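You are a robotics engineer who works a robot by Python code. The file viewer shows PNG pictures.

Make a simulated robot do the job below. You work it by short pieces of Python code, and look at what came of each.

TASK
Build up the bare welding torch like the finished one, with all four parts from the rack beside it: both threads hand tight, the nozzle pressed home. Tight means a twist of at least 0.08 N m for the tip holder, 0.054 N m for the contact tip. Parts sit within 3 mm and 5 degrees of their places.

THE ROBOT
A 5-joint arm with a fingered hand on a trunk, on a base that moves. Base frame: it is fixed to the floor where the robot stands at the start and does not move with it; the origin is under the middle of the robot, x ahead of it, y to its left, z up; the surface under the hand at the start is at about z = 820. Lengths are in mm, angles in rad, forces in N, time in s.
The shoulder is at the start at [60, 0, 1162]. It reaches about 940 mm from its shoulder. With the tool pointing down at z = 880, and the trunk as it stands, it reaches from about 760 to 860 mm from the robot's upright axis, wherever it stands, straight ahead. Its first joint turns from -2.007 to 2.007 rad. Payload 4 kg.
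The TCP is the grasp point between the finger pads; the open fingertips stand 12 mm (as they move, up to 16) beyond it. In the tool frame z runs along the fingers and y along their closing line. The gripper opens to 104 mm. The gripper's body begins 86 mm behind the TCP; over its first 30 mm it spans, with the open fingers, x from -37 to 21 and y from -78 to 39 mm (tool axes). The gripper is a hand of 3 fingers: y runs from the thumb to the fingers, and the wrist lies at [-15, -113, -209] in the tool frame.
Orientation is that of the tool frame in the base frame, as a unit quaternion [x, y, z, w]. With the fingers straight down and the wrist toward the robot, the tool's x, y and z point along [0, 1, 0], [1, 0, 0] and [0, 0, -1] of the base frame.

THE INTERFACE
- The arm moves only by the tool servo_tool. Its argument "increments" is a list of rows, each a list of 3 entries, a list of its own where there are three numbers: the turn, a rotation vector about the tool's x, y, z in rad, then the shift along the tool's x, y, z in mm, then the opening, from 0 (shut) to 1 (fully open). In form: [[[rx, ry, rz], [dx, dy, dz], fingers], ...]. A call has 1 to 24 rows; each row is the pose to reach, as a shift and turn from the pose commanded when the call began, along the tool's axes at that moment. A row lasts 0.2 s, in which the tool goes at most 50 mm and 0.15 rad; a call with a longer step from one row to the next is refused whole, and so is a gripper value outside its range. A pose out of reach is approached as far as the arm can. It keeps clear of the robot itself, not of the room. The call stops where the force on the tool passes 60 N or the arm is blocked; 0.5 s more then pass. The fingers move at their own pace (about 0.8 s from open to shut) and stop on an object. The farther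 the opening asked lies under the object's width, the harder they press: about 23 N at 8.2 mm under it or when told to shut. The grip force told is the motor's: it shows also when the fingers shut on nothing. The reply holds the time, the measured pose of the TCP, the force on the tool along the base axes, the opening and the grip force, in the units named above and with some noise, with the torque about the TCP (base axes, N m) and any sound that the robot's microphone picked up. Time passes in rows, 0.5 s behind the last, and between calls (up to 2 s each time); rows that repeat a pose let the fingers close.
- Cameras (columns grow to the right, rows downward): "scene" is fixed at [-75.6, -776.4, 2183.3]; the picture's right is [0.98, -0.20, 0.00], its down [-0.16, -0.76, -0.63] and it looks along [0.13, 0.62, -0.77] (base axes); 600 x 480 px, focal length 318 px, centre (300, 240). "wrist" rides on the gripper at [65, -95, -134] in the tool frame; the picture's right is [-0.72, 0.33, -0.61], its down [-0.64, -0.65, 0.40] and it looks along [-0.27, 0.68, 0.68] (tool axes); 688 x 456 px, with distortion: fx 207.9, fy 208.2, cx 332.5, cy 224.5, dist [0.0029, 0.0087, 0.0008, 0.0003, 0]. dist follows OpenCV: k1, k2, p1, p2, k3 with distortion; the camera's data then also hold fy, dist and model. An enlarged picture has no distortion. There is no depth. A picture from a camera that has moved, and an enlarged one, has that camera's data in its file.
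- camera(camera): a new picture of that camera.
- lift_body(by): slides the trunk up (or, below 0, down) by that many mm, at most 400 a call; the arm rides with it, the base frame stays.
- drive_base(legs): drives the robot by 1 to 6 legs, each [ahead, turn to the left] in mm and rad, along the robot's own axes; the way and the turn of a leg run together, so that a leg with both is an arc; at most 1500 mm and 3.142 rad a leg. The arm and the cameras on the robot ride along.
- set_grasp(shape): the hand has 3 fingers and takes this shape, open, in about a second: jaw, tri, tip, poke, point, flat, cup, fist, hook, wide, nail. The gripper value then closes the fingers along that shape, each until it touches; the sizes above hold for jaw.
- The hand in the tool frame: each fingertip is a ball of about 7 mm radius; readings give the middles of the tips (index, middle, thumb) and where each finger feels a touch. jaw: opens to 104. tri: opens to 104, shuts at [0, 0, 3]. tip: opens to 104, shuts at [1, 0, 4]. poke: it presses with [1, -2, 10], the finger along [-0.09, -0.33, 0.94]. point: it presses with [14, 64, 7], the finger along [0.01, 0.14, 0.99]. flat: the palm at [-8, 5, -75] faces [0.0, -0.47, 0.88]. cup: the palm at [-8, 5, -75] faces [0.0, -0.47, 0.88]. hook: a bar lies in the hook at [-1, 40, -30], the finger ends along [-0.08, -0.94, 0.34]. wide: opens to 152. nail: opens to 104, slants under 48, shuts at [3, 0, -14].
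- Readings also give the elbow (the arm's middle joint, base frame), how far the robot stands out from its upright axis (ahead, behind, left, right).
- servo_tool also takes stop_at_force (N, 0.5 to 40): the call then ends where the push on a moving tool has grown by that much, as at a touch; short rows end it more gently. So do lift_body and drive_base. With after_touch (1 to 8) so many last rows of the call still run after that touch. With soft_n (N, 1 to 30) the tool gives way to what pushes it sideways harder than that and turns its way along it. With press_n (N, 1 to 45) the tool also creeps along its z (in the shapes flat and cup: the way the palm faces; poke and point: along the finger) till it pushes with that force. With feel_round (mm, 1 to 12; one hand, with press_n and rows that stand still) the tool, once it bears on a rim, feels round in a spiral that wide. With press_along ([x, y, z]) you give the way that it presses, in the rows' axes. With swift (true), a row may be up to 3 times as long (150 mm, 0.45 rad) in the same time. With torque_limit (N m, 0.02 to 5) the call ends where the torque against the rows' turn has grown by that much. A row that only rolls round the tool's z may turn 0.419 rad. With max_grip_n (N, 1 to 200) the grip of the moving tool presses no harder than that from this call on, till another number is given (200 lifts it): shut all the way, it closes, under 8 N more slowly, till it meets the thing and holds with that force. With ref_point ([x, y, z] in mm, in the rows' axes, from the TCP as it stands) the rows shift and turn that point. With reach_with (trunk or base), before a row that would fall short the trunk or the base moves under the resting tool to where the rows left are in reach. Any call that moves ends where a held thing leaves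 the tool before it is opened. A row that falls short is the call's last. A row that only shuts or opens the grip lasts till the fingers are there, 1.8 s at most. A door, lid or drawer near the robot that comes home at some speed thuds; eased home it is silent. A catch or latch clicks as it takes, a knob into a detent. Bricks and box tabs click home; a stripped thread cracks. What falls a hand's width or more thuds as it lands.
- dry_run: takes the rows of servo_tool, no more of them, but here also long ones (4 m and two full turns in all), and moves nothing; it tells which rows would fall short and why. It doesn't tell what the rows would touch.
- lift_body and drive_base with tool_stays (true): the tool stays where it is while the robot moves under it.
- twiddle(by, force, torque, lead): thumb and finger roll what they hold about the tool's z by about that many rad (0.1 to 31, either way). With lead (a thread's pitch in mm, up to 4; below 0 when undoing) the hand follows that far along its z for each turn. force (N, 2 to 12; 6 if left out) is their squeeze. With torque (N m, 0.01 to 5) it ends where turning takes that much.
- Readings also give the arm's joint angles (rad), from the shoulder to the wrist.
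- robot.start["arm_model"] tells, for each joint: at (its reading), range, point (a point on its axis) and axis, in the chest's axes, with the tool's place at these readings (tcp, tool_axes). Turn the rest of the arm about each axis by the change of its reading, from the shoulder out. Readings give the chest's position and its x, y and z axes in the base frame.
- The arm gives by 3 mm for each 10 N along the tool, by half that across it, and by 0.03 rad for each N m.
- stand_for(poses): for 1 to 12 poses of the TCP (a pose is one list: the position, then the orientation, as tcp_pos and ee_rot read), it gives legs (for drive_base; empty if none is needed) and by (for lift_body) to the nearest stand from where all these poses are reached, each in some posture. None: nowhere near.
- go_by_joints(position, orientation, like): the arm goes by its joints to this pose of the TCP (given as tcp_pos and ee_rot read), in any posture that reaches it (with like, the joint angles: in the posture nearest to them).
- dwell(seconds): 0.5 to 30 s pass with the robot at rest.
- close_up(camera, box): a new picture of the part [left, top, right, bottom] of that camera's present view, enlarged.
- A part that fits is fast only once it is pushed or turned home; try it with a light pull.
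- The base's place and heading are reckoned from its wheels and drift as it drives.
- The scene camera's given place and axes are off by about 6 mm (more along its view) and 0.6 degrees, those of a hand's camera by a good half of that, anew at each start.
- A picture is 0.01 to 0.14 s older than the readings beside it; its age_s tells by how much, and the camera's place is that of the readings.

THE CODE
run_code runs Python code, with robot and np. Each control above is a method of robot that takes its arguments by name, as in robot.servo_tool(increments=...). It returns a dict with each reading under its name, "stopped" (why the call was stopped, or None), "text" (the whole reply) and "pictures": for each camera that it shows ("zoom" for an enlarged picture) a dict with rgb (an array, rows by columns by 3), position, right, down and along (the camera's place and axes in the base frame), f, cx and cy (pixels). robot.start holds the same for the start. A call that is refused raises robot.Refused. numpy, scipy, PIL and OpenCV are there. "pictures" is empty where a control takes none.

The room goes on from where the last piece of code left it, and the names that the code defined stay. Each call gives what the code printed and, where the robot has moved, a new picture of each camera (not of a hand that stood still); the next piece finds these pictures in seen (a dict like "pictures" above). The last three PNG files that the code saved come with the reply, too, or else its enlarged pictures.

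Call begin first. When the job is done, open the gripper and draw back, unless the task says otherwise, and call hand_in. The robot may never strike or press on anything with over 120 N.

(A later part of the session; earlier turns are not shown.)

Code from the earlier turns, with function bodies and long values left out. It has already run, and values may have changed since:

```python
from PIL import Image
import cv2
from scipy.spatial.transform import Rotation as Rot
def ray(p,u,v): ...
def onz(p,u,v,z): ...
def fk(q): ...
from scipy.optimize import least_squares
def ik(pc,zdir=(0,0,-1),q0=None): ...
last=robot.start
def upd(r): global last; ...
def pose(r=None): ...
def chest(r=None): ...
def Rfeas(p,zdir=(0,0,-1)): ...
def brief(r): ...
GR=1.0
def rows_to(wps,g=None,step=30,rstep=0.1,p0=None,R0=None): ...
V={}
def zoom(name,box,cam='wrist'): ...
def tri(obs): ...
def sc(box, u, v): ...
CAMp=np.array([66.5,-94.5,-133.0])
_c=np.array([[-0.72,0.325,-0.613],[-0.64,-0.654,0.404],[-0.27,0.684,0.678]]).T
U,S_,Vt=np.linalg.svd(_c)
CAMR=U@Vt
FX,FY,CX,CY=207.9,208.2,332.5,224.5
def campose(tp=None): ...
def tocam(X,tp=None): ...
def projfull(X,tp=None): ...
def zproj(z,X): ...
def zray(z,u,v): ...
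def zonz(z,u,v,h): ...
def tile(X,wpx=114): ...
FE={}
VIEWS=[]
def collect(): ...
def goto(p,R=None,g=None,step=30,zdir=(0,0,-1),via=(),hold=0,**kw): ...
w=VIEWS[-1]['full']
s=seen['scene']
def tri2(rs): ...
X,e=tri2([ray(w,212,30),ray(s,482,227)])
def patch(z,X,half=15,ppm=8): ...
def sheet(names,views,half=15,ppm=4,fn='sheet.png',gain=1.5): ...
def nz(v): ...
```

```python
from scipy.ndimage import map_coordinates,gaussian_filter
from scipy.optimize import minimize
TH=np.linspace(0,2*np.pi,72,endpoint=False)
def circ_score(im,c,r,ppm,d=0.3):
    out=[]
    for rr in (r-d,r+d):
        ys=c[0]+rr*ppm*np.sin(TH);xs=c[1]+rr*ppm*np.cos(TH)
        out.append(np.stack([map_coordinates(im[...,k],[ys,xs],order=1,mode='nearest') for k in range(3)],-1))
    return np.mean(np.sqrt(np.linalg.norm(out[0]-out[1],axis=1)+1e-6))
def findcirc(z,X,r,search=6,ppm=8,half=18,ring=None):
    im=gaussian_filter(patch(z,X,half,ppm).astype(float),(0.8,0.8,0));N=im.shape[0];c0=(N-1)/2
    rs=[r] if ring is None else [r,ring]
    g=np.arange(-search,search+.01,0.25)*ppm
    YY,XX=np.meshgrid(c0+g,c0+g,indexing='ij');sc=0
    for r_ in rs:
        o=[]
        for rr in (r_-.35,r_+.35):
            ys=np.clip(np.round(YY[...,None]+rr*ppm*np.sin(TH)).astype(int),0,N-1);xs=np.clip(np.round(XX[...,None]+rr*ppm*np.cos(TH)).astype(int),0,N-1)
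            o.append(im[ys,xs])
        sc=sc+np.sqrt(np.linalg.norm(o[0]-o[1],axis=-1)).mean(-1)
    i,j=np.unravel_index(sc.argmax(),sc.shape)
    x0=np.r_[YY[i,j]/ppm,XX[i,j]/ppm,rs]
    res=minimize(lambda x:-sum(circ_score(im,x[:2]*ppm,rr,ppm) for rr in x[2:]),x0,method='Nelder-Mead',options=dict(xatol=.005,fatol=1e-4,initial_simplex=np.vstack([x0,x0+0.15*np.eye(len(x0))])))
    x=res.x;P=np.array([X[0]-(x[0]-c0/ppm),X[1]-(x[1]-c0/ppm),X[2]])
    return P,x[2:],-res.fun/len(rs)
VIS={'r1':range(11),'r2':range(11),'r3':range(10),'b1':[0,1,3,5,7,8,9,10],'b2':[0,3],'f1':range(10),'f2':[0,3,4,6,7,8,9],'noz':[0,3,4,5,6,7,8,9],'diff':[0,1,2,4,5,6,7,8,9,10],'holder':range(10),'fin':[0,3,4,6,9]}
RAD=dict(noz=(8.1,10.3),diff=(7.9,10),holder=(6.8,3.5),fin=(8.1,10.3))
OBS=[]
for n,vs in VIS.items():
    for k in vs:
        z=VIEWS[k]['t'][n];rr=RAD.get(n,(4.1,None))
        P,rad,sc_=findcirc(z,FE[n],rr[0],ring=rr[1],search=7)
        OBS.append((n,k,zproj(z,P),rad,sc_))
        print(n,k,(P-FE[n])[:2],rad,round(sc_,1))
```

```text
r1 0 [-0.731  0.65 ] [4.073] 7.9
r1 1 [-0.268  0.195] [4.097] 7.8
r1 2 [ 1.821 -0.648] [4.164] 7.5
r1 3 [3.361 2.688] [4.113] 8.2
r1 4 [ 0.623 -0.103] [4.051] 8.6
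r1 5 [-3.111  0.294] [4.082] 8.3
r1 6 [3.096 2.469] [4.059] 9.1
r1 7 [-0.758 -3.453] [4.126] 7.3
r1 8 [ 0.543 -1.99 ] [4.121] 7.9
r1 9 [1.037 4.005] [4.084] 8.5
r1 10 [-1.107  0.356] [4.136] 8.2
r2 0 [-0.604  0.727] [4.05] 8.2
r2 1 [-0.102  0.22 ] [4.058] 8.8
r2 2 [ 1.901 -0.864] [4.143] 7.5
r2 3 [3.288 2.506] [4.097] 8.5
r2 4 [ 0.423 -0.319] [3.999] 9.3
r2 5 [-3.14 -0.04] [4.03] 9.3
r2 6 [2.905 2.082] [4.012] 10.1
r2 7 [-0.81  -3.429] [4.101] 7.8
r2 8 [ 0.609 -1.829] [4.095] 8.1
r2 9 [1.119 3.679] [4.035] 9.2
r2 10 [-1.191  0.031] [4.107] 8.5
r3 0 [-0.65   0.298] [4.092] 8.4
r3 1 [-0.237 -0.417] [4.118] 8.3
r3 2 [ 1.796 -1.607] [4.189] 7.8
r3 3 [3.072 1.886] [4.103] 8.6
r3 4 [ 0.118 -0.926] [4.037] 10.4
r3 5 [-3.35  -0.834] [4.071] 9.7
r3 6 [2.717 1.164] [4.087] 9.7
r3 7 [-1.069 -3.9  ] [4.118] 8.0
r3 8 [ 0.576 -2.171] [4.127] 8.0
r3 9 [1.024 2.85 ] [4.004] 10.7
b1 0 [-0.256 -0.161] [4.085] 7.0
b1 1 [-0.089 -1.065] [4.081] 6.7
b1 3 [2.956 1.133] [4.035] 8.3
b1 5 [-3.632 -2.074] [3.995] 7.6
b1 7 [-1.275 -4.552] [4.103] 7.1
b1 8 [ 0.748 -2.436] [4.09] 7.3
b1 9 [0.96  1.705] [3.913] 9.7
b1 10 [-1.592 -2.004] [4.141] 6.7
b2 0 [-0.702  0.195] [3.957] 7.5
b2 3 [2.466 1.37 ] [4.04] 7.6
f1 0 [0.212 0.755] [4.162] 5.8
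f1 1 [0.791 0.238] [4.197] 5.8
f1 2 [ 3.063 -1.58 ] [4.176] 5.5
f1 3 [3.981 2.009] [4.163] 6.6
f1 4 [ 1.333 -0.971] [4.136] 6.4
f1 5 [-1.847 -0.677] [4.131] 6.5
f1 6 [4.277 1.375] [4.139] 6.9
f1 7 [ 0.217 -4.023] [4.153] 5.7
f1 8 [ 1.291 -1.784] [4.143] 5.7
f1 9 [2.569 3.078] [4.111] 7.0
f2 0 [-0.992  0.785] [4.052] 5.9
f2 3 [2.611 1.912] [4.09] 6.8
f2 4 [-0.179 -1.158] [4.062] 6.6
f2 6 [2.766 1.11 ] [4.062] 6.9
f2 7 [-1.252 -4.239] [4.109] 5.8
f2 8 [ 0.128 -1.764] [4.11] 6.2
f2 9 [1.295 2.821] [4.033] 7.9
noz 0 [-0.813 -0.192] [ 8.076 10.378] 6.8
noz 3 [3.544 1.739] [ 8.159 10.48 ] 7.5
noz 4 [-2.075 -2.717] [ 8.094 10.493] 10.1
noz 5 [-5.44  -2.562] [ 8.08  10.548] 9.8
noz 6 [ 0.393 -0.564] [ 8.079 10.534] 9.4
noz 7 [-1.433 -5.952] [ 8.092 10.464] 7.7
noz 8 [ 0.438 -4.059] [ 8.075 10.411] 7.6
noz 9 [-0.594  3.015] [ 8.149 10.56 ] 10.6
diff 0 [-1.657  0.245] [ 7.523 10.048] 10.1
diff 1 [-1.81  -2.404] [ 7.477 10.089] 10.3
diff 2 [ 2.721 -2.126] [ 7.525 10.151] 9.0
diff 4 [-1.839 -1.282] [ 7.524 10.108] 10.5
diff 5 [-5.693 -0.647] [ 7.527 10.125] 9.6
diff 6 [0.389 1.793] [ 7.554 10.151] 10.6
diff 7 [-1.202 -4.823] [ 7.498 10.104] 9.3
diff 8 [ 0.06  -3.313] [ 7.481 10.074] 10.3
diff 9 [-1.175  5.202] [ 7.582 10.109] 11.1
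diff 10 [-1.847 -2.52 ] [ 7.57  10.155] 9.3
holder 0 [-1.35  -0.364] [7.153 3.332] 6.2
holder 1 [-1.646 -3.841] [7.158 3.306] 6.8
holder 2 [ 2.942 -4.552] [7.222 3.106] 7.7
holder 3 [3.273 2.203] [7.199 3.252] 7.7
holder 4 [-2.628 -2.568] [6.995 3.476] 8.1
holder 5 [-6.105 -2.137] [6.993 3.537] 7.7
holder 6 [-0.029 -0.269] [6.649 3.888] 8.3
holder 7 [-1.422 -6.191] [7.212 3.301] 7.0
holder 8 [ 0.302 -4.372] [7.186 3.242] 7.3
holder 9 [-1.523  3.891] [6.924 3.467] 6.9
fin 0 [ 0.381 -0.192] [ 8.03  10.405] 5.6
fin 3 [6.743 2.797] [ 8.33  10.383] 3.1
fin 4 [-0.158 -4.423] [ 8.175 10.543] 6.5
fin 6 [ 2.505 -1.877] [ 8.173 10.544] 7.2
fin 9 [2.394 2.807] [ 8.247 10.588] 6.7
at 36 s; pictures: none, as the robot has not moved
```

```python
names=list(VIS);use=[o for o in OBS if o[4]>5]
CAMp0,CAMR0=CAMp.copy(),CAMR.copy()
nv=len(VIEWS)
def unpack(x):
    return CAMp0+x[:3],CAMR0@Rot.from_rotvec(x[3:6]).as_matrix(),x[6:6+3*len(names)].reshape(-1,3),x[6+3*len(names):].reshape(-1,6)
def resid(x,sp=0.7,sr=0.002,raw=False):
    cp,cR,P,D=unpack(x);out=[]
    for n,k,uv,rad,s_ in use:
        z=VIEWS[k]['t'][n];p,R=z['tcp'];p=p+D[k,:3];R=Rot.from_rotvec(D[k,3:]).as_matrix()@R
        c=(P[names.index(n)]-p-R@cp)@(R@cR)
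        out.append((np.array([z['f']*c[0]/c[2]+z['cx'],z['f']*c[1]/c[2]+z['cy']])-uv)/z['f']*np.linalg.norm(c)*(c[2]/np.linalg.norm(c))**1.5)
    if raw:return np.array(out)
    return np.r_[np.ravel(out)/0.1,D[:,:3].ravel()/sp,D[:,3:].ravel()/sr,x[:3]/4,x[3:6]/0.008]
x0=np.r_[np.zeros(6),np.ravel([FE[n] for n in names]),np.zeros(6*nv)]
sol=least_squares(resid,x0,loss='soft_l1',x_scale='jac')
cp,cR,P,D=unpack(sol.x)
print(cp,sol.x[3:6]);print(dict(zip(names,P.round(2).tolist())));print(D*[1,1,1,1000,1000,1000]);print(np.abs(resid(sol.x,raw=True)).mean(0))
cov=np.linalg.inv(sol.jac.T@sol.jac);print(np.sqrt(np.diag(cov))[:12])
for d in VIEWS:
    p,R=d['tcp'];w=d['full'];C=np.array([w['right'],w['down'],w['along']]).T
    c,Cc=chest();pf,Rf=fk(d['q'])
    print(R.T@(w['position']-p),Rot.from_matrix(CAMR0.T@R.T@C).as_rotvec()*1000, 'fk',c+Cc@pf-p,Rot.from_matrix(Cc@Rf@R.T).as_rotvec()*1000)
```

```text
code12:12: RuntimeWarning: invalid value encountered in scalar power
  out.append((np.array([z['f']*c[0]/c[2]+z['cx'],z['f']*c[1]/c[2]+z['cy']])-uv)/z['f']*np.linalg.norm(c)*(c[2]/np.linalg.norm(c))**1.5)
[  62.155  -93.493 -137.344] [ 0.007 -0.001 -0.001]
{'r1': [791.06, -30.26, 830.18], 'r2': [767.92, -85.65, 830.21], 'r3': [744.81, -141.05, 830.21], 'b1': [690.14, -240.69, 836.28], 'b2': [668.55, -289.87, 838.09], 'f1': [834.95, -192.78, 836.13], 'f2': [813.95, -242.65, 836.25], 'noz': [720.38, -167.93, 902.3], 'diff': [790.2, 1.49, 848.57], 'holder': [744.05, -119.23, 856.48], 'fin': [824.6, -217.64, 982.29]}
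[[ 1.343 -0.059  0.026  0.56  -0.973 -1.346]
 [-0.76  -0.489  0.717 -0.777 -0.15  -1.214]
 [ 0.122  0.212 -0.483  0.915  0.77   0.02 ]
 [-0.532 -0.892 -0.082 -1.431 -0.072 -0.413]
 [-0.26   0.494 -0.645  0.714  0.309  1.801]
 [ 1.578  0.467 -0.635 -0.216 -0.517  0.283]
 [ 0.113  0.477  0.095  0.251 -0.116  0.889]
 [-0.138 -0.072  0.292 -0.046  0.916  2.077]
 [-1.216  0.551  1.104  0.191  0.43  -0.021]
 [-0.146 -0.168 -0.28  -0.057 -0.196 -1.69 ]
 [ 1.003 -1.028  0.212 -0.665 -0.364 -0.007]]
[0.023 0.025]
[0.879 1.216 1.721 0.002 0.002 0.003 1.471 0.929 2.092 1.373 0.817 2.079]
[  66.256  -93.611 -133.553] [1.384 1.04  0.432] fk [ 1.012 -0.612  0.215] [ 0.311 -0.624 -2.176]
[  65.638  -95.239 -134.372] [ 0.944  1.604 -0.331] fk [-0.4   -1.529  1.502] [-0.733 -2.181 -1.681]
[  66.514  -94.007 -133.426] [ 0.501 -3.773 -1.159] fk [ 0.679 -1.262  0.247] [ 0.354  1.42  -0.276]
[  66.708  -93.979 -132.746] [ 0.061  1.53  -1.59 ] fk [-0.858 -0.989  0.65 ] [-1.575  0.581 -0.766]
[  65.786  -94.798 -132.39 ] [ 3.272 -0.758 -1.583] fk [-0.115 -0.003  0.416] [-0.902 -0.124  1.895]
[  67.437  -92.013 -134.74 ] [-0.498 -0.583 -4.003] fk [ 2.08  -0.061  0.144] [-0.249  0.656  0.068]
[  67.149  -95.618 -132.494] [ 3.4   -0.845 -2.375] fk [ 0.939 -0.269  0.794] [ 0.051 -0.596  0.771]
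[  65.651  -92.939 -134.118] [ 0.966 -1.662 -3.307] fk [ 0.246 -1.685  1.029] [-0.667  1.535  2.372]
[  66.497  -95.933 -133.796] [ 1.22  -1.206 -2.213] fk [-1.975 -0.817  0.644] [ 0.049  3.474 -0.97 ]
[  67.675  -94.734 -133.637] [-0.213 -0.958 -0.023] fk [ 0.404 -0.336  0.881] [ 0.002 -0.786 -1.049]
[  66.231  -91.318 -133.553] [-1.274  1.267 -2.226] fk [ 2.164 -2.442  1.786] [-1.816 -1.713 -1.58 ]
at 36 s; pictures: none, as the robot has not moved
```

```python
def camtp(w):
    C=np.array([w['right'],w['down'],w['along']]).T;U,S_,Vt=np.linalg.svd(C);C=U@Vt
    R=C@CAMR0.T;return np.array(w['position'])-R@CAMp0,R
def BA(src,sp,sr):
    def resid(x,raw=False):
        cp,cR,P,D=unpack(x);out=[]
        for n,k,uv,rad,s_ in use:
            z=VIEWS[k]['t'][n];p,R=src[k];p=p+D[k,:3];R=Rot.from_rotvec(D[k,3:]).as_matrix()@R
            c=(P[names.index(n)]-p-R@cp)@(R@cR)
            out.append((np.array([z['f']*c[0]/c[2]+z['cx'],z['f']*c[1]/c[2]+z['cy']])-uv)/z['f']*abs(c[2]))
        if raw:return np.array(out)
        return np.r_[np.ravel(out)/0.1,D[:,:3].ravel()/sp,D[:,3:].ravel()/sr,x[:3]/4,x[3:6]/0.008]
    s=least_squares(resid,sol.x*np.r_[np.ones(6+3*len(names)),np.zeros(6*nv)],loss='soft_l1',x_scale='jac',max_nfev=40)
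    return s,resid(s.x,True)
c,Cc=chest()
srcs=dict(tcp=[d['tcp'] for d in VIEWS],cam=[camtp(d['full']) for d in VIEWS],fk=[(c+Cc@fk(d['q'])[0],Cc@fk(d['q'])[1]) for d in VIEWS])
SOL={}
for k,src in srcs.items():
    s_,rr=BA(src,0.02,0.00005);SOL[k]=s_
    print(k,s_.cost,np.abs(rr).mean(0),s_.x[:6],unpack(s_.x)[2][[0,3,7]].ravel())
```

```text
tcp 576.5386012934986 [0.225 0.164] [-3.964  0.516 -4.393  0.005  0.001 -0.   ] [ 790.049  -30.987  831.809  689.703 -240.535  837.244  719.507 -167.823  903.851]
cam 406.1308447226048 [0.138 0.127] [-3.979  2.187 -2.784  0.007 -0.001  0.004] [ 793.543  -29.904  829.539  692.269 -240.195  834.799  722.431 -167.536  901.24 ]
fk 359.8355173400382 [0.124 0.12 ] [-4.87   1.162 -4.049  0.007  0.001  0.006] [ 792.506  -32.103  831.91   690.73  -241.754  836.946  721.045 -169.204  903.264]
at 36 s; pictures: none, as the robot has not moved
```

```python
def fktp(r):
    c,Cc=chest(r);p,R=fk(r['joint angles']);return c+Cc@p,Cc@R
def blend(a,b,w=0.5):
    return a[0]*(1-w)+b[0]*w, a[1]@Rot.from_rotvec(w*Rot.from_matrix(a[1].T@b[1]).as_rotvec()).as_matrix()
src=[blend(a,b) for a,b in zip(srcs['cam'],srcs['fk'])]
s_,rr=BA(src,0.25,0.0007);cp,cR,P,D=unpack(s_.x)
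print(s_.cost,np.abs(rr).mean(0),cp,s_.x[3:6]);print(dict(zip(names,P.round(2).tolist())));print(D*[1,1,1,1000,1000,1000])
print(np.sqrt(np.diag(np.linalg.inv(s_.jac.T@s_.jac)))[:12])
print(np.array([a[0]-b[0] for a,b in zip(srcs['cam'],srcs['fk'])]));print(np.mean([a[0]-b[0] for a,b in zip(srcs['tcp'],src)],0))
CAMp,CAMR=cp,cR
for n,x in zip(names,P):FE[n]=x
for k,d in enumerate(VIEWS):
    tp=(src[k][0]+D[k,:3],Rot.from_rotvec(D[k,3:]).as_matrix()@src[k][1]);d['tp']=tp
    for z in d['t'].values(): z['tcp']=tp
from PIL import ImageDraw
def side(z,X,z0,z1,half=20,ppm=8,gain=1.5,ticks=True):
    o,C=campose(z['tcp']);v=np.array(X[:2])-o[:2];v/=np.linalg.norm(v);rt=np.array([v[1],-v[0],0])
    gx=np.arange(-half*ppm,half*ppm+1)/ppm;gz=z1-np.arange(int((z1-z0)*ppm)+1)/ppm
    P=np.array([X[0],X[1],0])+gx[None,:,None]*rt+gz[:,None,None]*np.array([0,0,1.])
    uv=zproj(z,P).astype(np.float32)
    im=np.clip(cv2.remap(z['rgb'],uv[...,0]-.5,uv[...,1]-.5,cv2.INTER_CUBIC)*gain,0,255).astype(np.uint8)
    im=Image.fromarray(im);dr=ImageDraw.Draw(im)
    for h in range(int(np.ceil(z0/5)*5),int(z1)+1,5):
        y=(z1-h)*ppm;dr.line([(0,y),(10,y)],fill=(0,255,0));dr.text((12,y-5),str(h),fill=(0,255,0))
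        dr.line([(half*ppm-2,y),(half*ppm+2,y)],fill=(0,255,255))
    for x in range(-int(half//5*5),int(half)+1,5):
        dr.line([((x+half)*ppm,0),((x+half)*ppm,8)],fill=(0,255,0))
    dr.text((half*ppm,10),'el %.0f'%np.degrees(np.arctan2(o[2]-(z0+z1)/2,np.linalg.norm(np.array(X[:2])-o[:2]))),fill=(0,255,0))
    return np.array(im)
def hs(ims,fn):
    H=max(i.shape[0] for i in ims);Image.fromarray(np.hstack([np.pad(i,((0,H-i.shape[0]),(0,2),(0,0))) for i in ims])).save(fn)
FE['tip']=np.array([767.1,-58.9,856.]);FE['bare']=np.array([679.5,-265.4,920.])
hs([side(VIEWS[k]['t'][n],FE[n],810,875) for n,k in [('holder',2),('holder',3),('tip',2),('diff',2)]],'s1.png')
hs([side(VIEWS[k]['t']['bare'],FE['bare'],880,945) for k in (0,1,3,10)],'s2.png')
```

```text
33.29660012578268 [0.028 0.03 ] [  62.476  -92.017 -136.461] [ 0.006 -0.001  0.003]
{'r1': [793.25, -30.85, 830.11], 'r2': [769.96, -86.15, 830.04], 'r3': [746.7, -141.47, 829.94], 'b1': [691.73, -240.91, 835.85], 'b2': [669.99, -290.0, 837.6], 'f1': [836.73, -193.47, 835.75], 'f2': [815.63, -243.3, 835.74], 'noz': [722.14, -168.33, 901.97], 'diff': [792.45, 0.86, 848.56], 'holder': [745.97, -119.68, 856.25], 'fin': [826.06, -218.42, 981.97]}
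[[ 0.417  0.542 -0.119  0.053  0.168  0.171]
 [ 0.054 -0.13  -0.098 -0.133  0.177  0.349]
 [ 0.147  0.122 -0.005 -0.043 -0.205  0.057]
 [-0.232 -0.098  0.011 -0.203  0.148  0.064]
 [-0.004 -0.008 -0.09   0.097  0.382 -0.046]
 [ 0.097  0.005  0.035  0.184 -0.974 -0.426]
 [-0.035  0.034  0.254  0.397  0.098  0.059]
 [-0.227 -0.086  0.201  0.019 -0.137 -0.063]
 [ 0.936  0.12   1.01  -0.114 -1.328 -0.193]
 [-0.138 -0.496 -0.143 -0.04  -0.087 -0.202]
 [-0.561  0.037 -0.394 -0.043  0.544  0.274]]
[0.415 0.489 0.628 0.001 0.001 0.001 0.547 0.347 0.82  0.507 0.315 0.811]
[[-0.069 -0.062  0.497]
 [-0.221  0.621  0.089]
 [-0.214  1.666 -0.163]
 [ 1.411  0.681 -0.715]
 [ 0.153 -0.345 -0.921]
 [ 0.943  0.181  0.532]
 [-0.409  1.438 -0.591]
 [ 1.584  1.907 -0.157]
 [ 0.668  1.192  0.081]
 [ 0.355  1.309 -0.19 ]
 [ 0.874  1.55  -1.127]]
[-0.61   0.449 -0.634]
at 36 s; pictures: s1.png, s2.png
```

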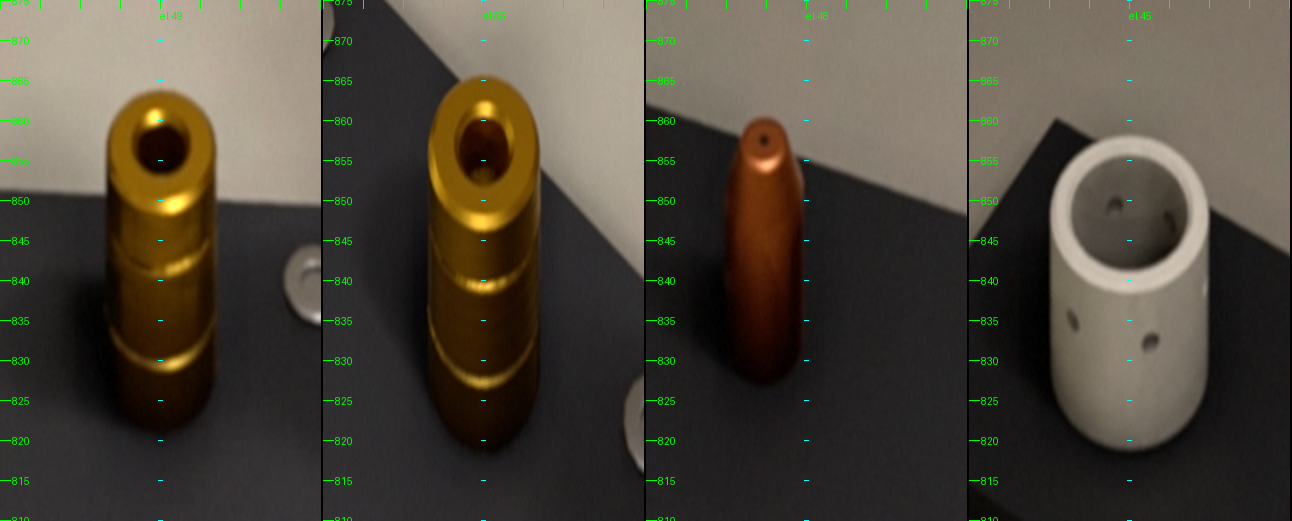

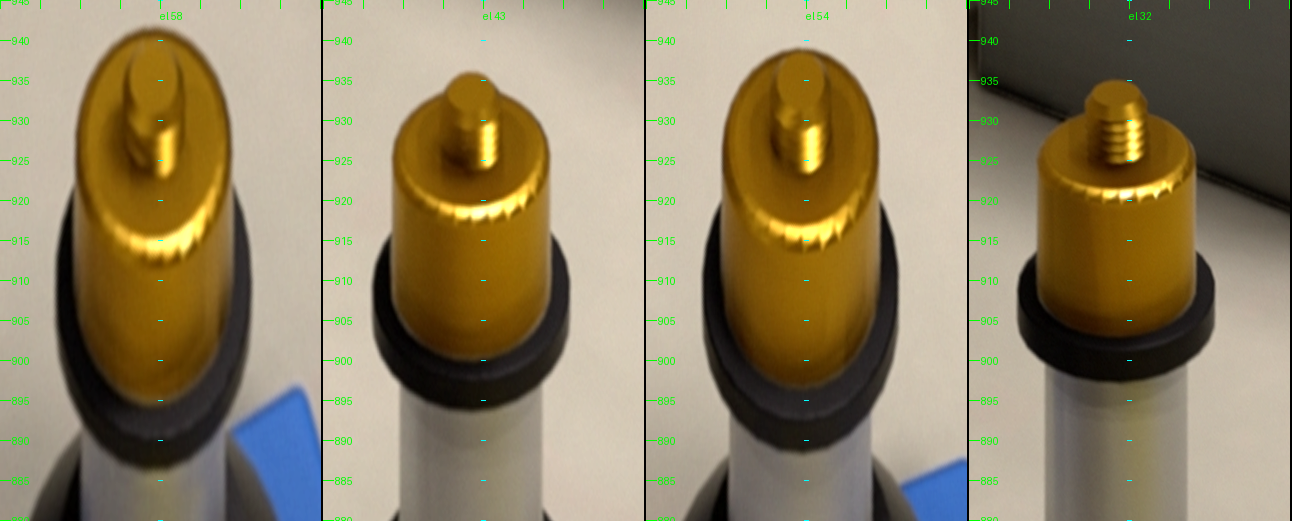

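```python
from scipy.ndimage import gaussian_laplace
def darkspot(z,X,search=6,ppm=10,sig=0.5):
    im=patch(z,X,search+2,ppm).astype(float)[...,0];L=gaussian_laplace(im,sig*ppm);N=len(L);m=2*ppm
    L2=L[m:-m,m:-m];i,j=np.unravel_index(L2.argmax(),L2.shape);c0=(N-1)/2
    return np.array([X[0]-(i+m-c0)/ppm,X[1]-(j+m-c0)/ppm,X[2]])
X=np.array([769.3,-53.5,857.]);rs=[]
for k in range(11):
    z=VIEWS[k]['t']['tip'];P_=darkspot(z,X,2.5);rs.append(zray(z,*zproj(z,P_)));print(k,P_)
FE['tip'],e=tri2(rs);print(FE['tip'],e)
X=np.array([680.5,-264.5,933.]);rs=[]
for k in (0,1,3,4,9,10):
    z=VIEWS[k]['t']['bare'];P_,rad,sc_=findcirc(z,X,3.0,search=2);rs.append(zray(z,*zproj(z,P_)));print(k,P_,rad,sc_)
FE['bare'],e=tri2(rs);print(FE['bare'],e)
sheet(['tip','bare','holder','diff','noz'],[VIEWS[k] for k in (0,1,3,4,9,10)],half=12,ppm=6)
```

```text
0 [768.85 -54.45 857.  ]
1 [769.15 -53.25 857.  ]
2 [768.05 -53.65 857.  ]
3 [768.45 -55.05 857.  ]
4 [769.75 -53.95 857.  ]
5 [769.75 -54.05 857.  ]
6 [769.85 -54.15 857.  ]
7 [768.75 -53.75 857.  ]
8 [768.65 -53.95 857.  ]
9 [769.55 -55.05 857.  ]
10 [768.85 -52.95 857.  ]
[770.605 -53.83  854.253] [0.03, 0.06, 0.02, 0.02, 0.04, 0.02, 0.02, 0.09, 0.03, 0.02, 0.04]
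0 [ 681.889 -266.446  933.   ] [3.649] 5.410625330279051
1 [ 681.169 -265.703  933.   ] [2.976] 6.383027044273124
3 [ 681.465 -266.006  933.   ] [3.118] 5.697990742691145
4 [ 681.258 -266.275  933.   ] [3.252] 5.834229229243029
9 [ 681.304 -265.95   933.   ] [3.034] 8.085775613697338
10 [ 681.315 -265.801  933.   ] [3.013] 5.247921911291076
[ 681.388 -266.057  933.023] [0.52, 0.3, 0.09, 0.21, 0.14, 0.15]
at 36 s; pictures: sheet.png
```

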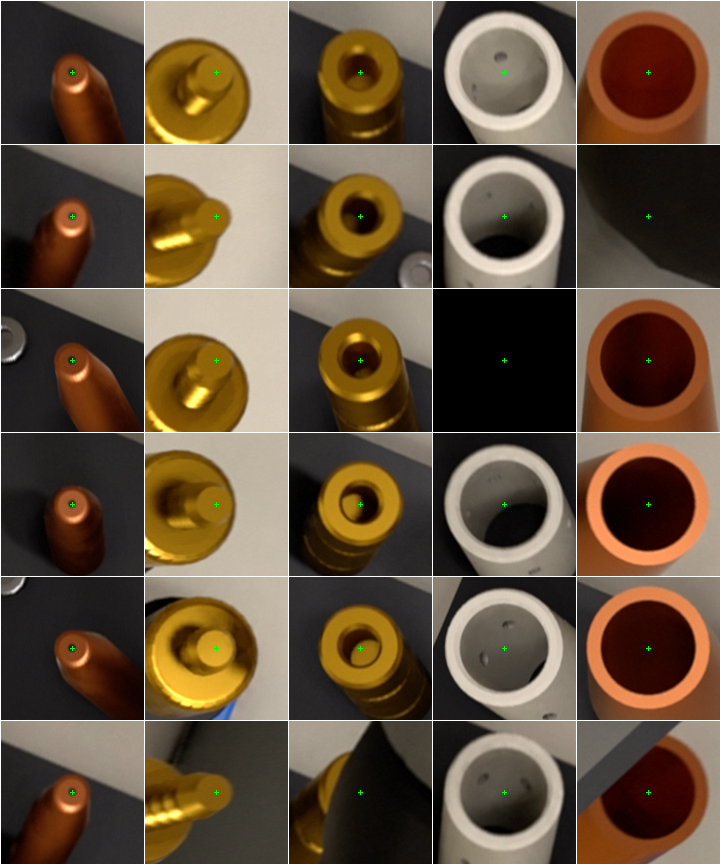

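```python
def best(r=None,w=None):
    r=r or last
    w=w or robot.camera(camera='wrist')['pictures']['wrist']
    return blend(camtp(w),fktp(r))
TP=None
def settle(t=0.6):
    global TP
    r=upd(robot.dwell(seconds=t));TP=best(r);return TP
def tile(X,wpx=114):
    tp=TP
    u,v=projfull(X,tp);h=wpx*456/688
    if tocam(X,tp)[2]<10 or not(5<u<683 and 5<v<451): return None
    u=np.clip(u,wpx/2,688-wpx/2);v=np.clip(v,h/2,456-h/2)
    z=robot.close_up(camera='wrist',box=[float(u-wpx/2),float(v-h/2),float(u+wpx/2),float(v+h/2)])['pictures']['zoom'];z['tcp']=tp
    return z
def T2W(x): return TP[0]+TP[1]@np.array(x,float)
def W2T(X): return TP[1].T@(np.array(X,float)-TP[0])
def drawtips(z,gain=1.8):
    im=np.clip(z['rgb']*gain,0,255).astype(np.uint8).copy()
    o,C=campose(z['tcp'])
    for t in last['fingertips']:
        X=T2W(t);d=nz(X-o);a=nz(np.cross(d,[0,0,1]));b=np.cross(d,a)
        pts=zproj(z,X+7*(np.cos(TH)[:,None]*a+np.sin(TH)[:,None]*b))
        for u,v in pts: cv2.circle(im,(int(u),int(v)),1,(0,255,0),-1)
    u,v=zproj(z,TP[0]);cv2.drawMarker(im,(int(u),int(v)),(255,0,0),cv2.MARKER_CROSS,10)
    return im
r=upd(robot.set_grasp(shape='tip'));print(r['text'])
ims=[]
for g in (0.3,0.135):
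    r=upd(robot.servo_tool(increments=[[[0,0,0],[0,0,0],g]]*3));settle();print(last['width'],last['fingertips'])
    z=tile(T2W([0,0,0]),130);ims.append(drawtips(z))
hs(ims,'s1.png')
```

```text
clock: 37.3
tcp_pos: [697.9, -40.4, 961.2]
ee_rot: [0.738, 0.675, 0.0, -0.002]
contact_force: [0.6, 0.0, 0.1]
wrist_torque: [0.01, -0.03, -0.01]
width: 98.8
gripper_force: 0.1
shape: tip
fingertips: [[-0.6, 58.2, 3.2], [-10.2, -4.5, -42.2], [0.3, -58.9, 2.2]]
joint angles: [0.089, 0.71, 0.0, 1.642, 0.0, 0.145, 0.002]
elbow: [308.7, -23.2, 1394.5]
trunk travel left (down, up): [-675.0, 315.0]
robot x, y, heading: [0.3, 0.6, 0.003]
stands out: [766.0, 286.0, 326.0, 326.0]
chest position: [0.3, -0.9, 1162.4]
chest axes: [[1.0, 0.0, -0.0001], [0.0, 1.0, -0.0001], [0.0001, 0.0001, 1.0]]
31.1 [[-0.3, 22.1, 3.5], [-9.2, -3.5, -47.4], [0.0, -23.3, 2.9]]
15.0 [[-0.2, 14.4, 4.0], [-9.2, -3.5, -47.4], [0.3, -15.0, 2.9]]
at 42 s; pictures: scene, wrist, s1.png
```

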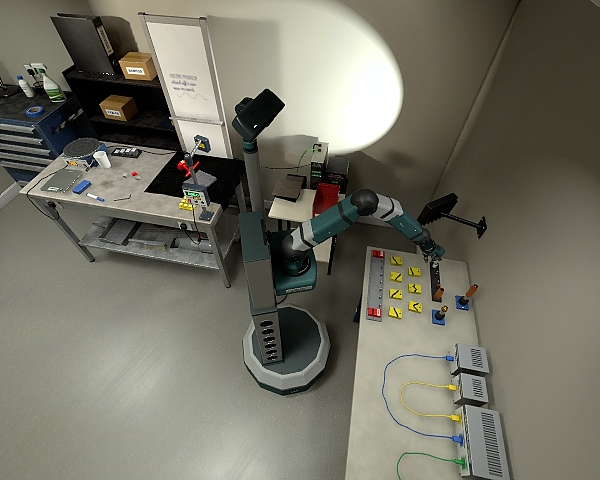

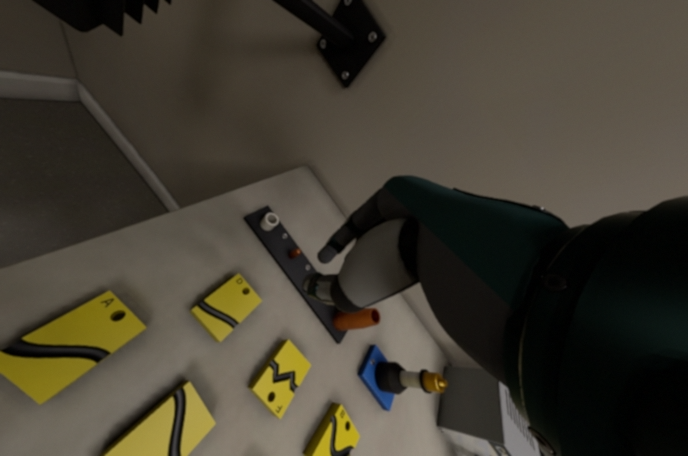

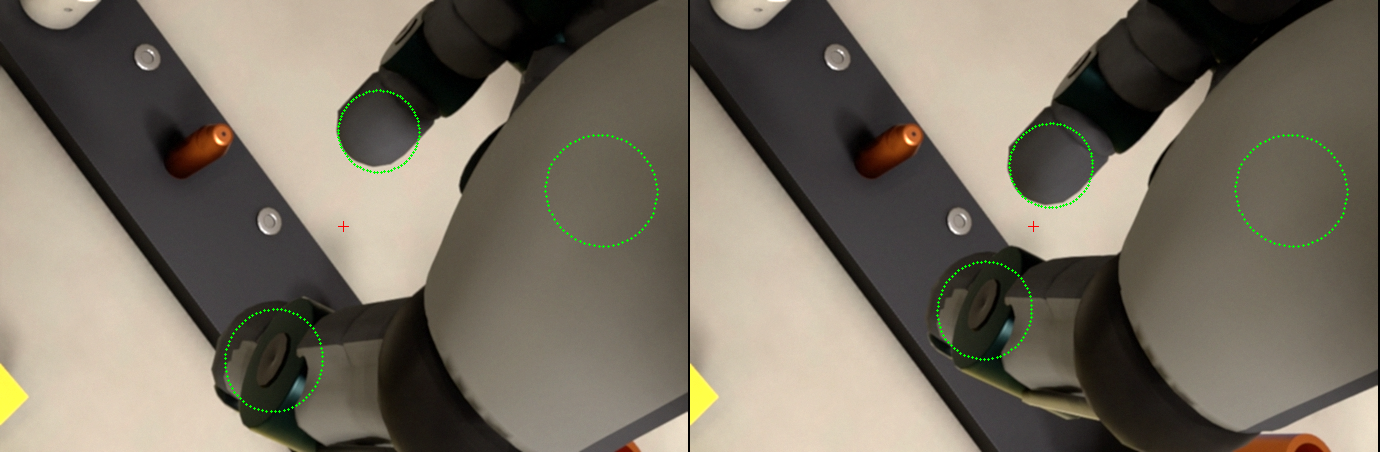

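```python
def Rf(p,zdir):
    return Rfeas(p,zdir)
def path(p,zdir=(0,0,-1),g=None,step=25,via=(),rstep=0.08):
    g=GR if g is None else g
    p0,R0=TP;z0=R0[:,2];Rref=Rfeas(p0,z0)
    pts=[p0]+[np.array(v,float) for v in via]+[np.array(p,float)]
    L=np.r_[0,np.cumsum([np.linalg.norm(b-a) for a,b in zip(pts,pts[1:])])]+1e-9*np.arange(len(pts))
    zd=nz(zdir);rows=[];ang=np.linalg.norm(zd-z0)*2
    for i,(a,b) in enumerate(zip(pts,pts[1:])):
        n=max(1,int(np.ceil(max((L[i+1]-L[i])/step,ang*(L[i+1]-L[i])/L[-1]/rstep))))
        for k in range(1,n+1):
            pk=a+(b-a)*k/n;s=(L[i]+(L[i+1]-L[i])*k/n)/L[-1]
            Rk=Rfeas(pk,nz(z0*(1-s)+zd*s))
            rows.append([Rot.from_matrix(Rref.T@Rk).as_rotvec().tolist(),(R0.T@(pk-p0)).tolist(),float(g)])
    return rows
def move(p,zdir=(0,0,-1),g=None,step=25,via=(),hold=0,show=True,**kw):
    rows=path(p,zdir,g,step,via);rows+=[rows[-1]]*hold
    r=upd(robot.servo_tool(increments=rows,**kw))
    if r['stopped']:print('STOP',r['stopped'],r['contact_force'])
    settle()
    if show: print('at',TP[0].round(2),'err',(TP[0]-p).round(2),'z',TP[1][:,2].round(4),'F',last['contact_force'],'w',last['width'],'g',last['gripper_force'])
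    return r
def fine(p,zdir=(0,0,-1),tol=0.3,n=4,**kw):
    for i in range(n):
        if np.linalg.norm(TP[0]-p)<tol and np.linalg.norm(TP[1][:,2]-nz(zdir))<0.004:break
        move(p,zdir,**kw)
GR=0.3
H=FE['holder'].copy()
move([H[0],H[1],900],via=[(H[0],H[1],950)])
move([H[0],H[1],875],stop_at_force=5)
fine(np.array([H[0],H[1],875]))
z=tile(T2W([0,0,15]),130);hs([drawtips(z)],'s1.png')
hs([side(z,H,815,875,ppm=10)],'s2.png')
print(findcirc(z,H,7.1,ring=3.3,search=3),H)
z=robot.close_up(camera='scene',box=[410,240,480,310])['pictures']['zoom'];hs([z['rgb']],'s3.png')
```

```text
at [ 746.13 -117.16  899.11] err [ 0.16  2.52 -0.89] z [ 0.003  0.001 -1.   ] F [0.1, 0.9, -0.5] w 32.6 g 0.0
at [ 746.23 -120.98  876.57] err [ 0.26 -1.3   1.57] z [ 0.003 -0.003 -1.   ] F [1.5, 0.0, 0.3] w 32.6 g 0.0
at [ 746.14 -119.61  874.18] err [ 0.17  0.07 -0.82] z [-0.006  0.001 -1.   ] F [-0.4, 0.8, 0.3] w 32.6 g 0.1
at [ 746.54 -120.15  874.77] err [ 0.57 -0.47 -0.23] z [ 0.003 -0.002 -1.   ] F [0.9, 0.4, 0.9] w 32.6 g 0.0
at [ 746.54 -120.15  874.77] err [ 0.57 -0.47 -0.23] z [ 0.003 -0.002 -1.   ] F [-0.6, -0.4, 0.5] w 32.6 g 0.0
at [ 745.01 -119.61  875.66] err [-0.96  0.07  0.66] z [-0.003  0.003 -1.   ] F [0.1, -0.5, 0.0] w 32.6 g 0.1
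(array([ 745.987, -119.765,  856.253]), array([6.953, 3.145]), np.float64(7.1860864575247145)) [ 745.969 -119.681  856.253]
at 51 s; pictures: scene, wrist, s1.png, s2.png, s3.png
```

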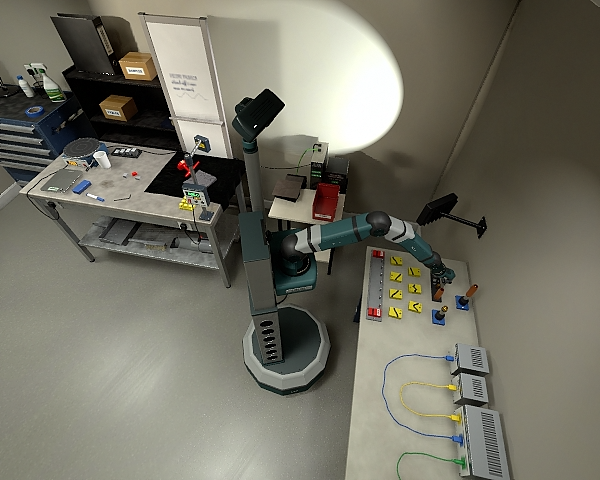

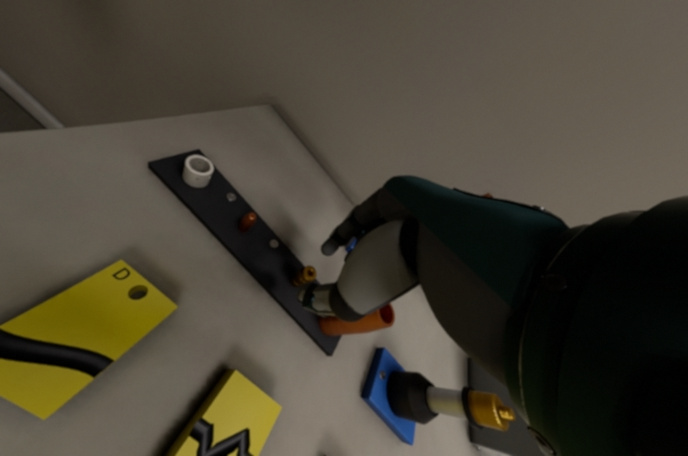

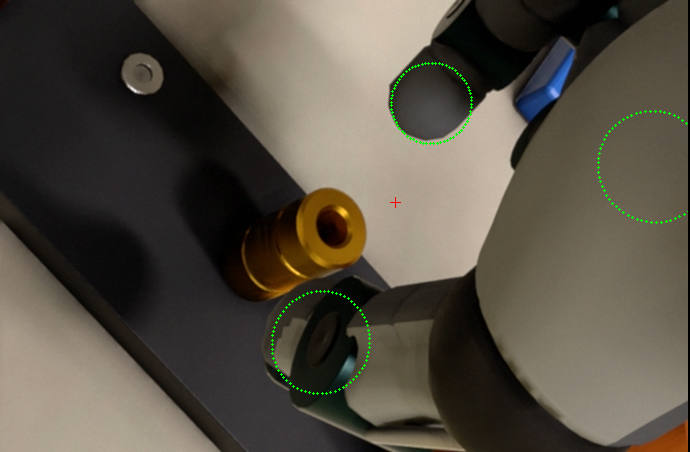

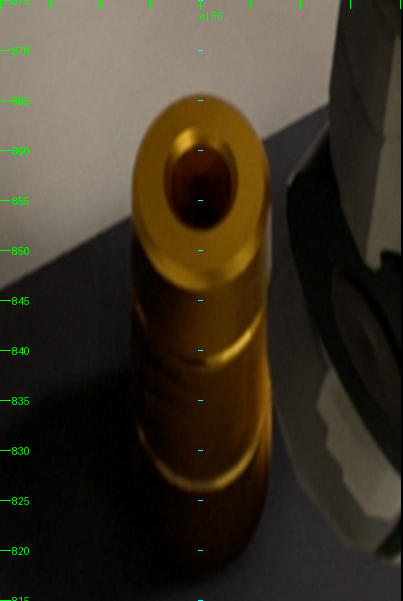

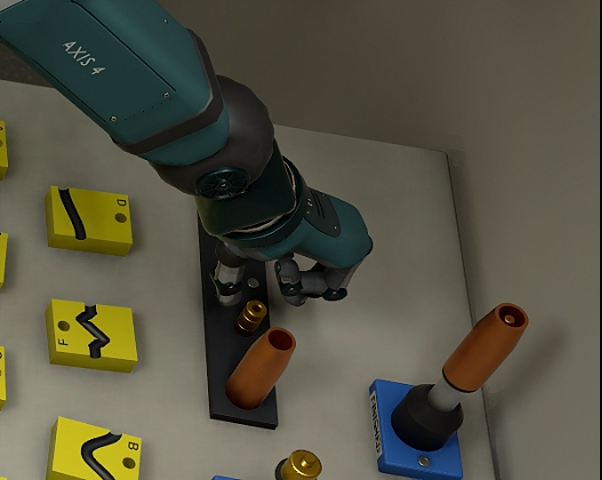

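```python
def nudge(dw,g=None,n=1,rot=None,**kw):
    g=GR if g is None else g
    p0,R0=TP;Ra=Rfeas(p0,R0[:,2]);Rb=Rfeas(p0+dw,R0[:,2] if rot is None else nz(R0[:,2]+rot))
    rv=Rot.from_matrix(Ra.T@Rb).as_rotvec();d=R0.T@np.array(dw,float)
    r=upd(robot.servo_tool(increments=[[(rv*k/n).tolist(),(d*k/n).tolist(),float(g)] for k in range(1,n+1)],**kw))
    if r['stopped']:print('STOP',r['stopped'],r['contact_force'])
    settle();return r
def st(): print('TP',TP[0].round(2),'z',TP[1][:,2].round(4),'F',last['contact_force'],'T',last['wrist_torque'],'w',last['width'],'g',last['gripper_force'],'tips',last['fingertips'][0],last['fingertips'][2])
def fine(p,tol=0.3,n=6,gain=0.6,ztol=0.8,zdir=(0,0,-1),**kw):
    for i in range(n):
        e=np.array(p)-TP[0]
        if np.linalg.norm(e[:2])<tol and abs(e[2])<ztol:break
        nudge(e*gain,rot=(nz(zdir)-TP[1][:,2])*0.4,**kw);print('  err',(TP[0]-p).round(2),TP[1][:,2].round(4))
GR=0.25
tgt=np.array([745.98,-119.72,853.0])+TP[1]@[0,0.3,0]
nudge(np.array([0.4,0,-22.6]),n=8,stop_at_force=4);st()
fine(tgt)
st()
z=tile(T2W([0,0,10]),114);hs([drawtips(z)],'s1.png')
P_=findcirc(z,H,7.0,ring=3.2,search=3);print(P_,W2T(P_[0]))
```

```text
TP [ 745.97 -119.88  851.93] z [-0.002  0.003 -1.   ] F [-0.2, 0.3, -0.2] T [0.0, -0.01, -0.02] w 24.9 g 0.1 tips [-0.5, 19.7, 3.9] [-0.3, -20.7, 2.4]
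  err [-0.57 -1.01 -0.  ] [-0.002  0.002 -1.   ]
  err [-0.36  0.44 -1.48] [-0.003  0.003 -1.   ]
  err [-0.4  -0.26 -0.18] [-0.003  0.002 -1.   ]
  err [-0.4  -0.26 -0.18] [-0.003  0.002 -1.   ]
  err [-0.41 -0.26 -0.18] [-0.003  0.002 -1.   ]
  err [-0.39  1.46  0.4 ] [ 0.002 -0.    -1.   ]
TP [ 745.89 -118.32  853.4 ] z [ 0.002 -0.    -1.   ] F [1.0, 0.2, 0.4] T [-0.02, -0.01, 0.0] w 24.9 g 0.1 tips [-0.5, 19.7, 3.9] [-0.3, -20.7, 2.4]
(array([ 745.594, -119.759,  856.253]), array([6.963, 3.133]), np.float64(7.7039271739839155)) [-1.468 -0.008 -2.852]
at 59 s; pictures: scene, wrist, s1.png
```

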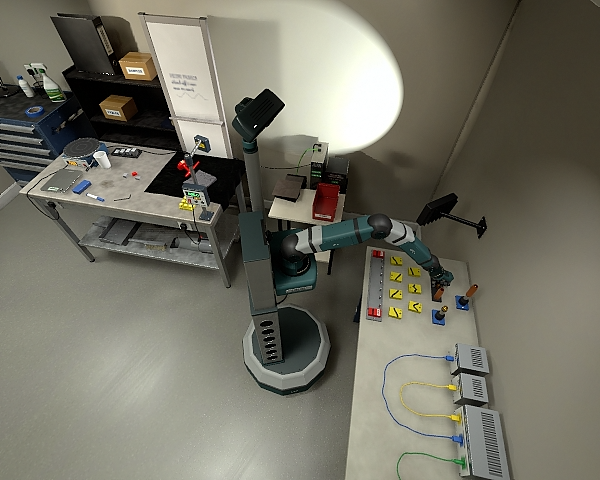

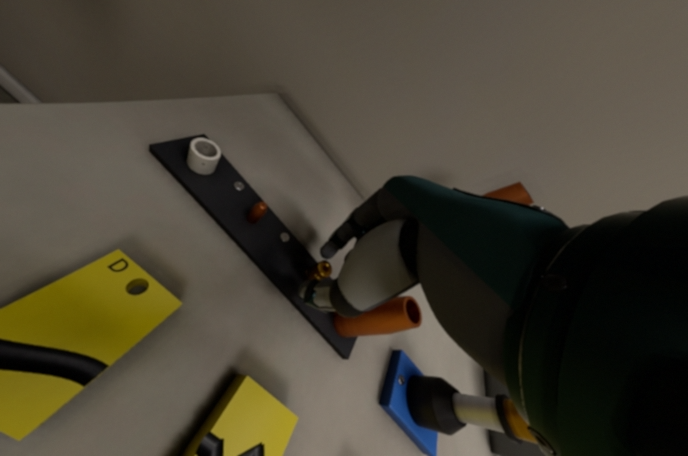

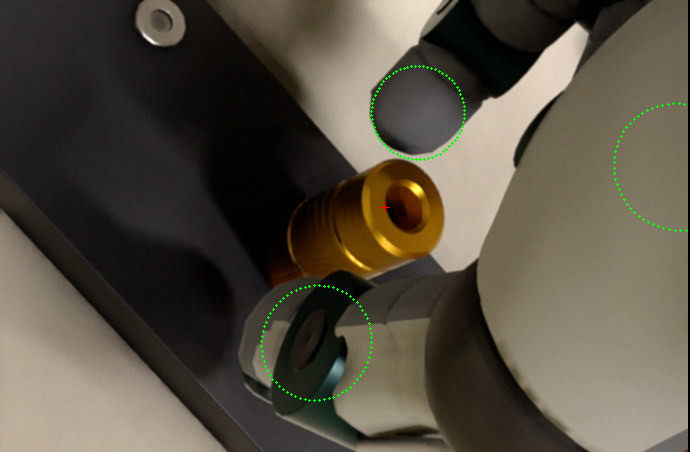

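```python
def seen_part(X,r,ring,search=3):
    z=tile(X,114);P_,rad,sc_=findcirc(z,X,r,ring=ring,search=search);return P_,rad,sc_,z
def center_on(X,r,ring,want,tolx=0.3,toly=0.6,n=10,gain=0.5,**kw):
    for i in range(n+1):
        P_,rad,sc_,z=seen_part(X,r,ring);e=W2T(P_)-want
        print(i,'e',e.round(2),rad.round(2),round(sc_,1),'z',TP[1][:,2].round(4),last['joint angles'])
        if (abs(e[0])<tolx and abs(e[1])<toly and abs(e[2])<1.5) or i==n:break
        nudge(TP[1]@e*gain,**kw)
    return z
z=center_on(H,7.0,3.15,np.array([0,-0.3,-3.3]))
hs([drawtips(z)],'s1.png')
```

```text
0 e [-1.46  0.29  0.45] [6.96 3.13] 7.8 z [ 0.002 -0.    -1.   ] [0.192, 1.056, 0.0, 1.34, 0.0, 0.098, 0.0]
1 e [-1.81  0.75  1.15] [7.01 3.14] 8.1 z [ 0.003 -0.001 -1.   ] [0.192, 1.054, 0.0, 1.34, 0.0, 0.098, 0.0]
2 e [-0.25 -1.14 -0.28] [6.93 3.1 ] 7.6 z [ 0.001 -0.001 -1.   ] [0.194, 1.058, 0.0, 1.335, 0.0, 0.101, 0.0]
3 e [ 0.81 -1.28 -0.59] [6.92 3.11] 7.8 z [ 0.002 -0.001 -1.   ] [0.195, 1.058, 0.0, 1.335, 0.0, 0.101, -0.002]
4 e [ 0.74 -0.36 -0.68] [6.9 3.1] 7.5 z [ 0.002 -0.002 -1.   ] [0.195, 1.056, 0.0, 1.34, 0.0, 0.098, -0.002]
5 e [-0.46 -0.16  0.57] [6.95 3.13] 7.8 z [ 0.002 -0.001 -1.   ] [0.194, 1.054, 0.0, 1.34, 0.0, 0.099, 0.0]
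6 e [-0.44  0.2   0.09] [6.93 3.12] 7.7 z [ 0.002 -0.001 -1.   ] [0.194, 1.054, 0.0, 1.342, 0.0, 0.098, 0.0]
7 e [-0.43  0.17  0.1 ] [6.93 3.12] 8.0 z [ 0.002 -0.001 -1.   ] [0.194, 1.054, 0.0, 1.342, 0.0, 0.098, 0.0]
8 e [-0.4   0.17  0.1 ] [6.93 3.12] 7.6 z [ 0.002 -0.001 -1.   ] [0.194, 1.054, 0.0, 1.342, 0.0, 0.098, 0.0]
9 e [0.4  0.34 0.21] [6.92 3.12] 7.5 z [ 0.002 -0.002 -1.   ] [0.195, 1.054, 0.0, 1.342, 0.0, 0.098, -0.002]
10 e [0.38 0.34 0.26] [6.92 3.12] 7.7 z [ 0.002 -0.002 -1.   ] [0.195, 1.054, 0.0, 1.342, 0.0, 0.098, -0.002]
at 69 s; pictures: scene, wrist, s1.png
```

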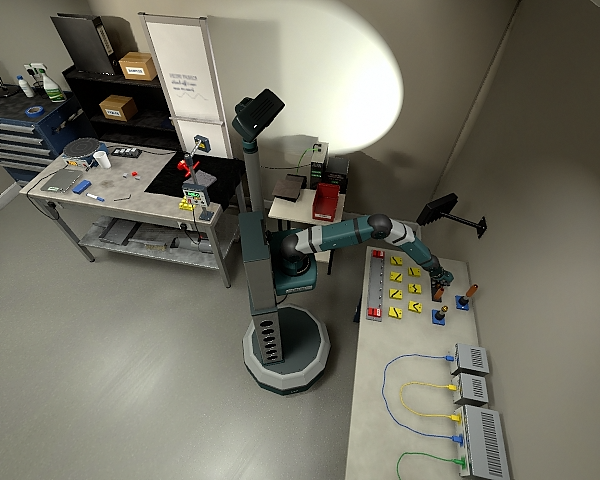

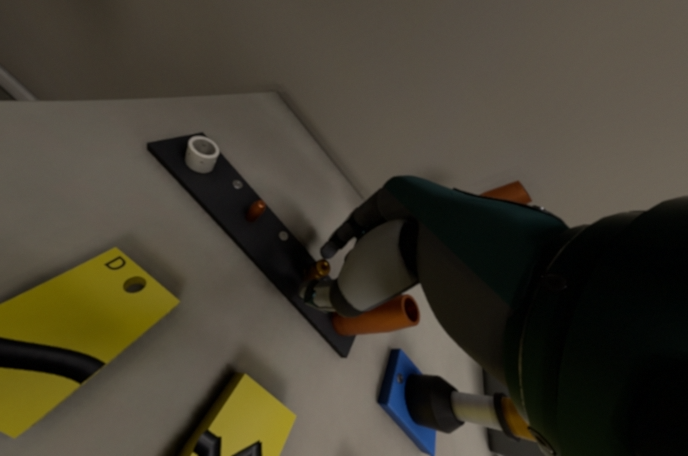

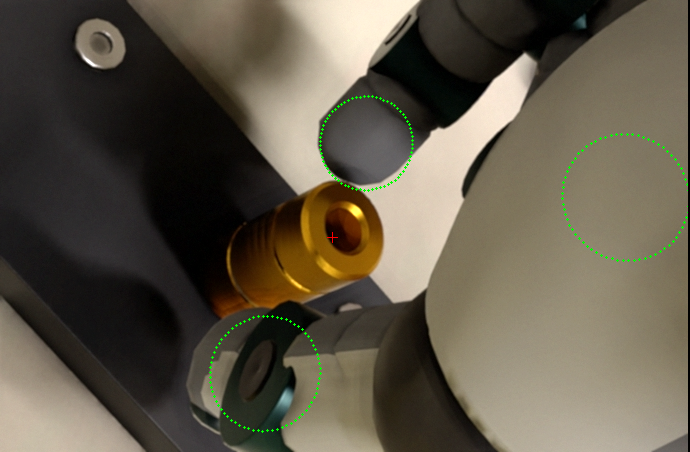

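```python
GR=0.0
r=upd(robot.servo_tool(increments=[[[0,0,0],[0,0,0],0.0]]*3,max_grip_n=7));print(r['text'])
settle();st()
P_,rad,sc_,z=seen_part(H,7.0,3.15);print(P_,W2T(P_),rad,sc_)
hs([drawtips(z)],'s1.png')
```

```text
clock: 71.2
tcp_pos: [745.1, -119.9, 852.9]
ee_rot: [0.772, 0.635, 0.0, 0.001]
contact_force: [0.4, -0.4, 1.0]
mean force: [-0.13, -0.2, 0.39]
wrist_torque: [-0.05, 0.01, 0.04]
width: 8.3
gripper_force: 6.7
shape: tip
fingertips: [[1.1, 12.4, 4.5], [-8.6, -3.4, -55.8], [-0.1, -11.0, 2.8]]
touch: [[0.7, 8.3, 5.0], -, [0.2, -6.2, 3.7]]
joint angles: [0.195, 1.054, 0.0, 1.342, 0.0, 0.098, -0.002]
elbow: [367.2, -61.6, 1298.3]
joints allow a turn about the tool's z of: [0.0, 0.0]
trunk travel left (down, up): [-675.0, 315.0]
robot x, y, heading: [0.3, 0.6, 0.003]
stands out: [787.0, 286.0, 326.0, 326.0]
chest position: [0.2, -1.0, 1162.4]
chest axes: [[1.0, 0.0, 0.0], [0.0, 1.0, 0.0], [0.0, 0.0, 1.0]]
TP [ 745.26 -120.13  853.36] z [ 0.002 -0.002 -1.   ] F [0.2, 0.2, 1.3] T [-0.04, 0.02, 0.01] w 8.3 g 6.6 tips [1.1, 12.4, 4.5] [-0.1, -11.0, 2.8]
[ 746.696 -119.51   856.253] [ 0.882  1.301 -2.888] [6.863 2.976] 5.244110431662831
at 72 s; pictures: scene, wrist, s1.png
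```

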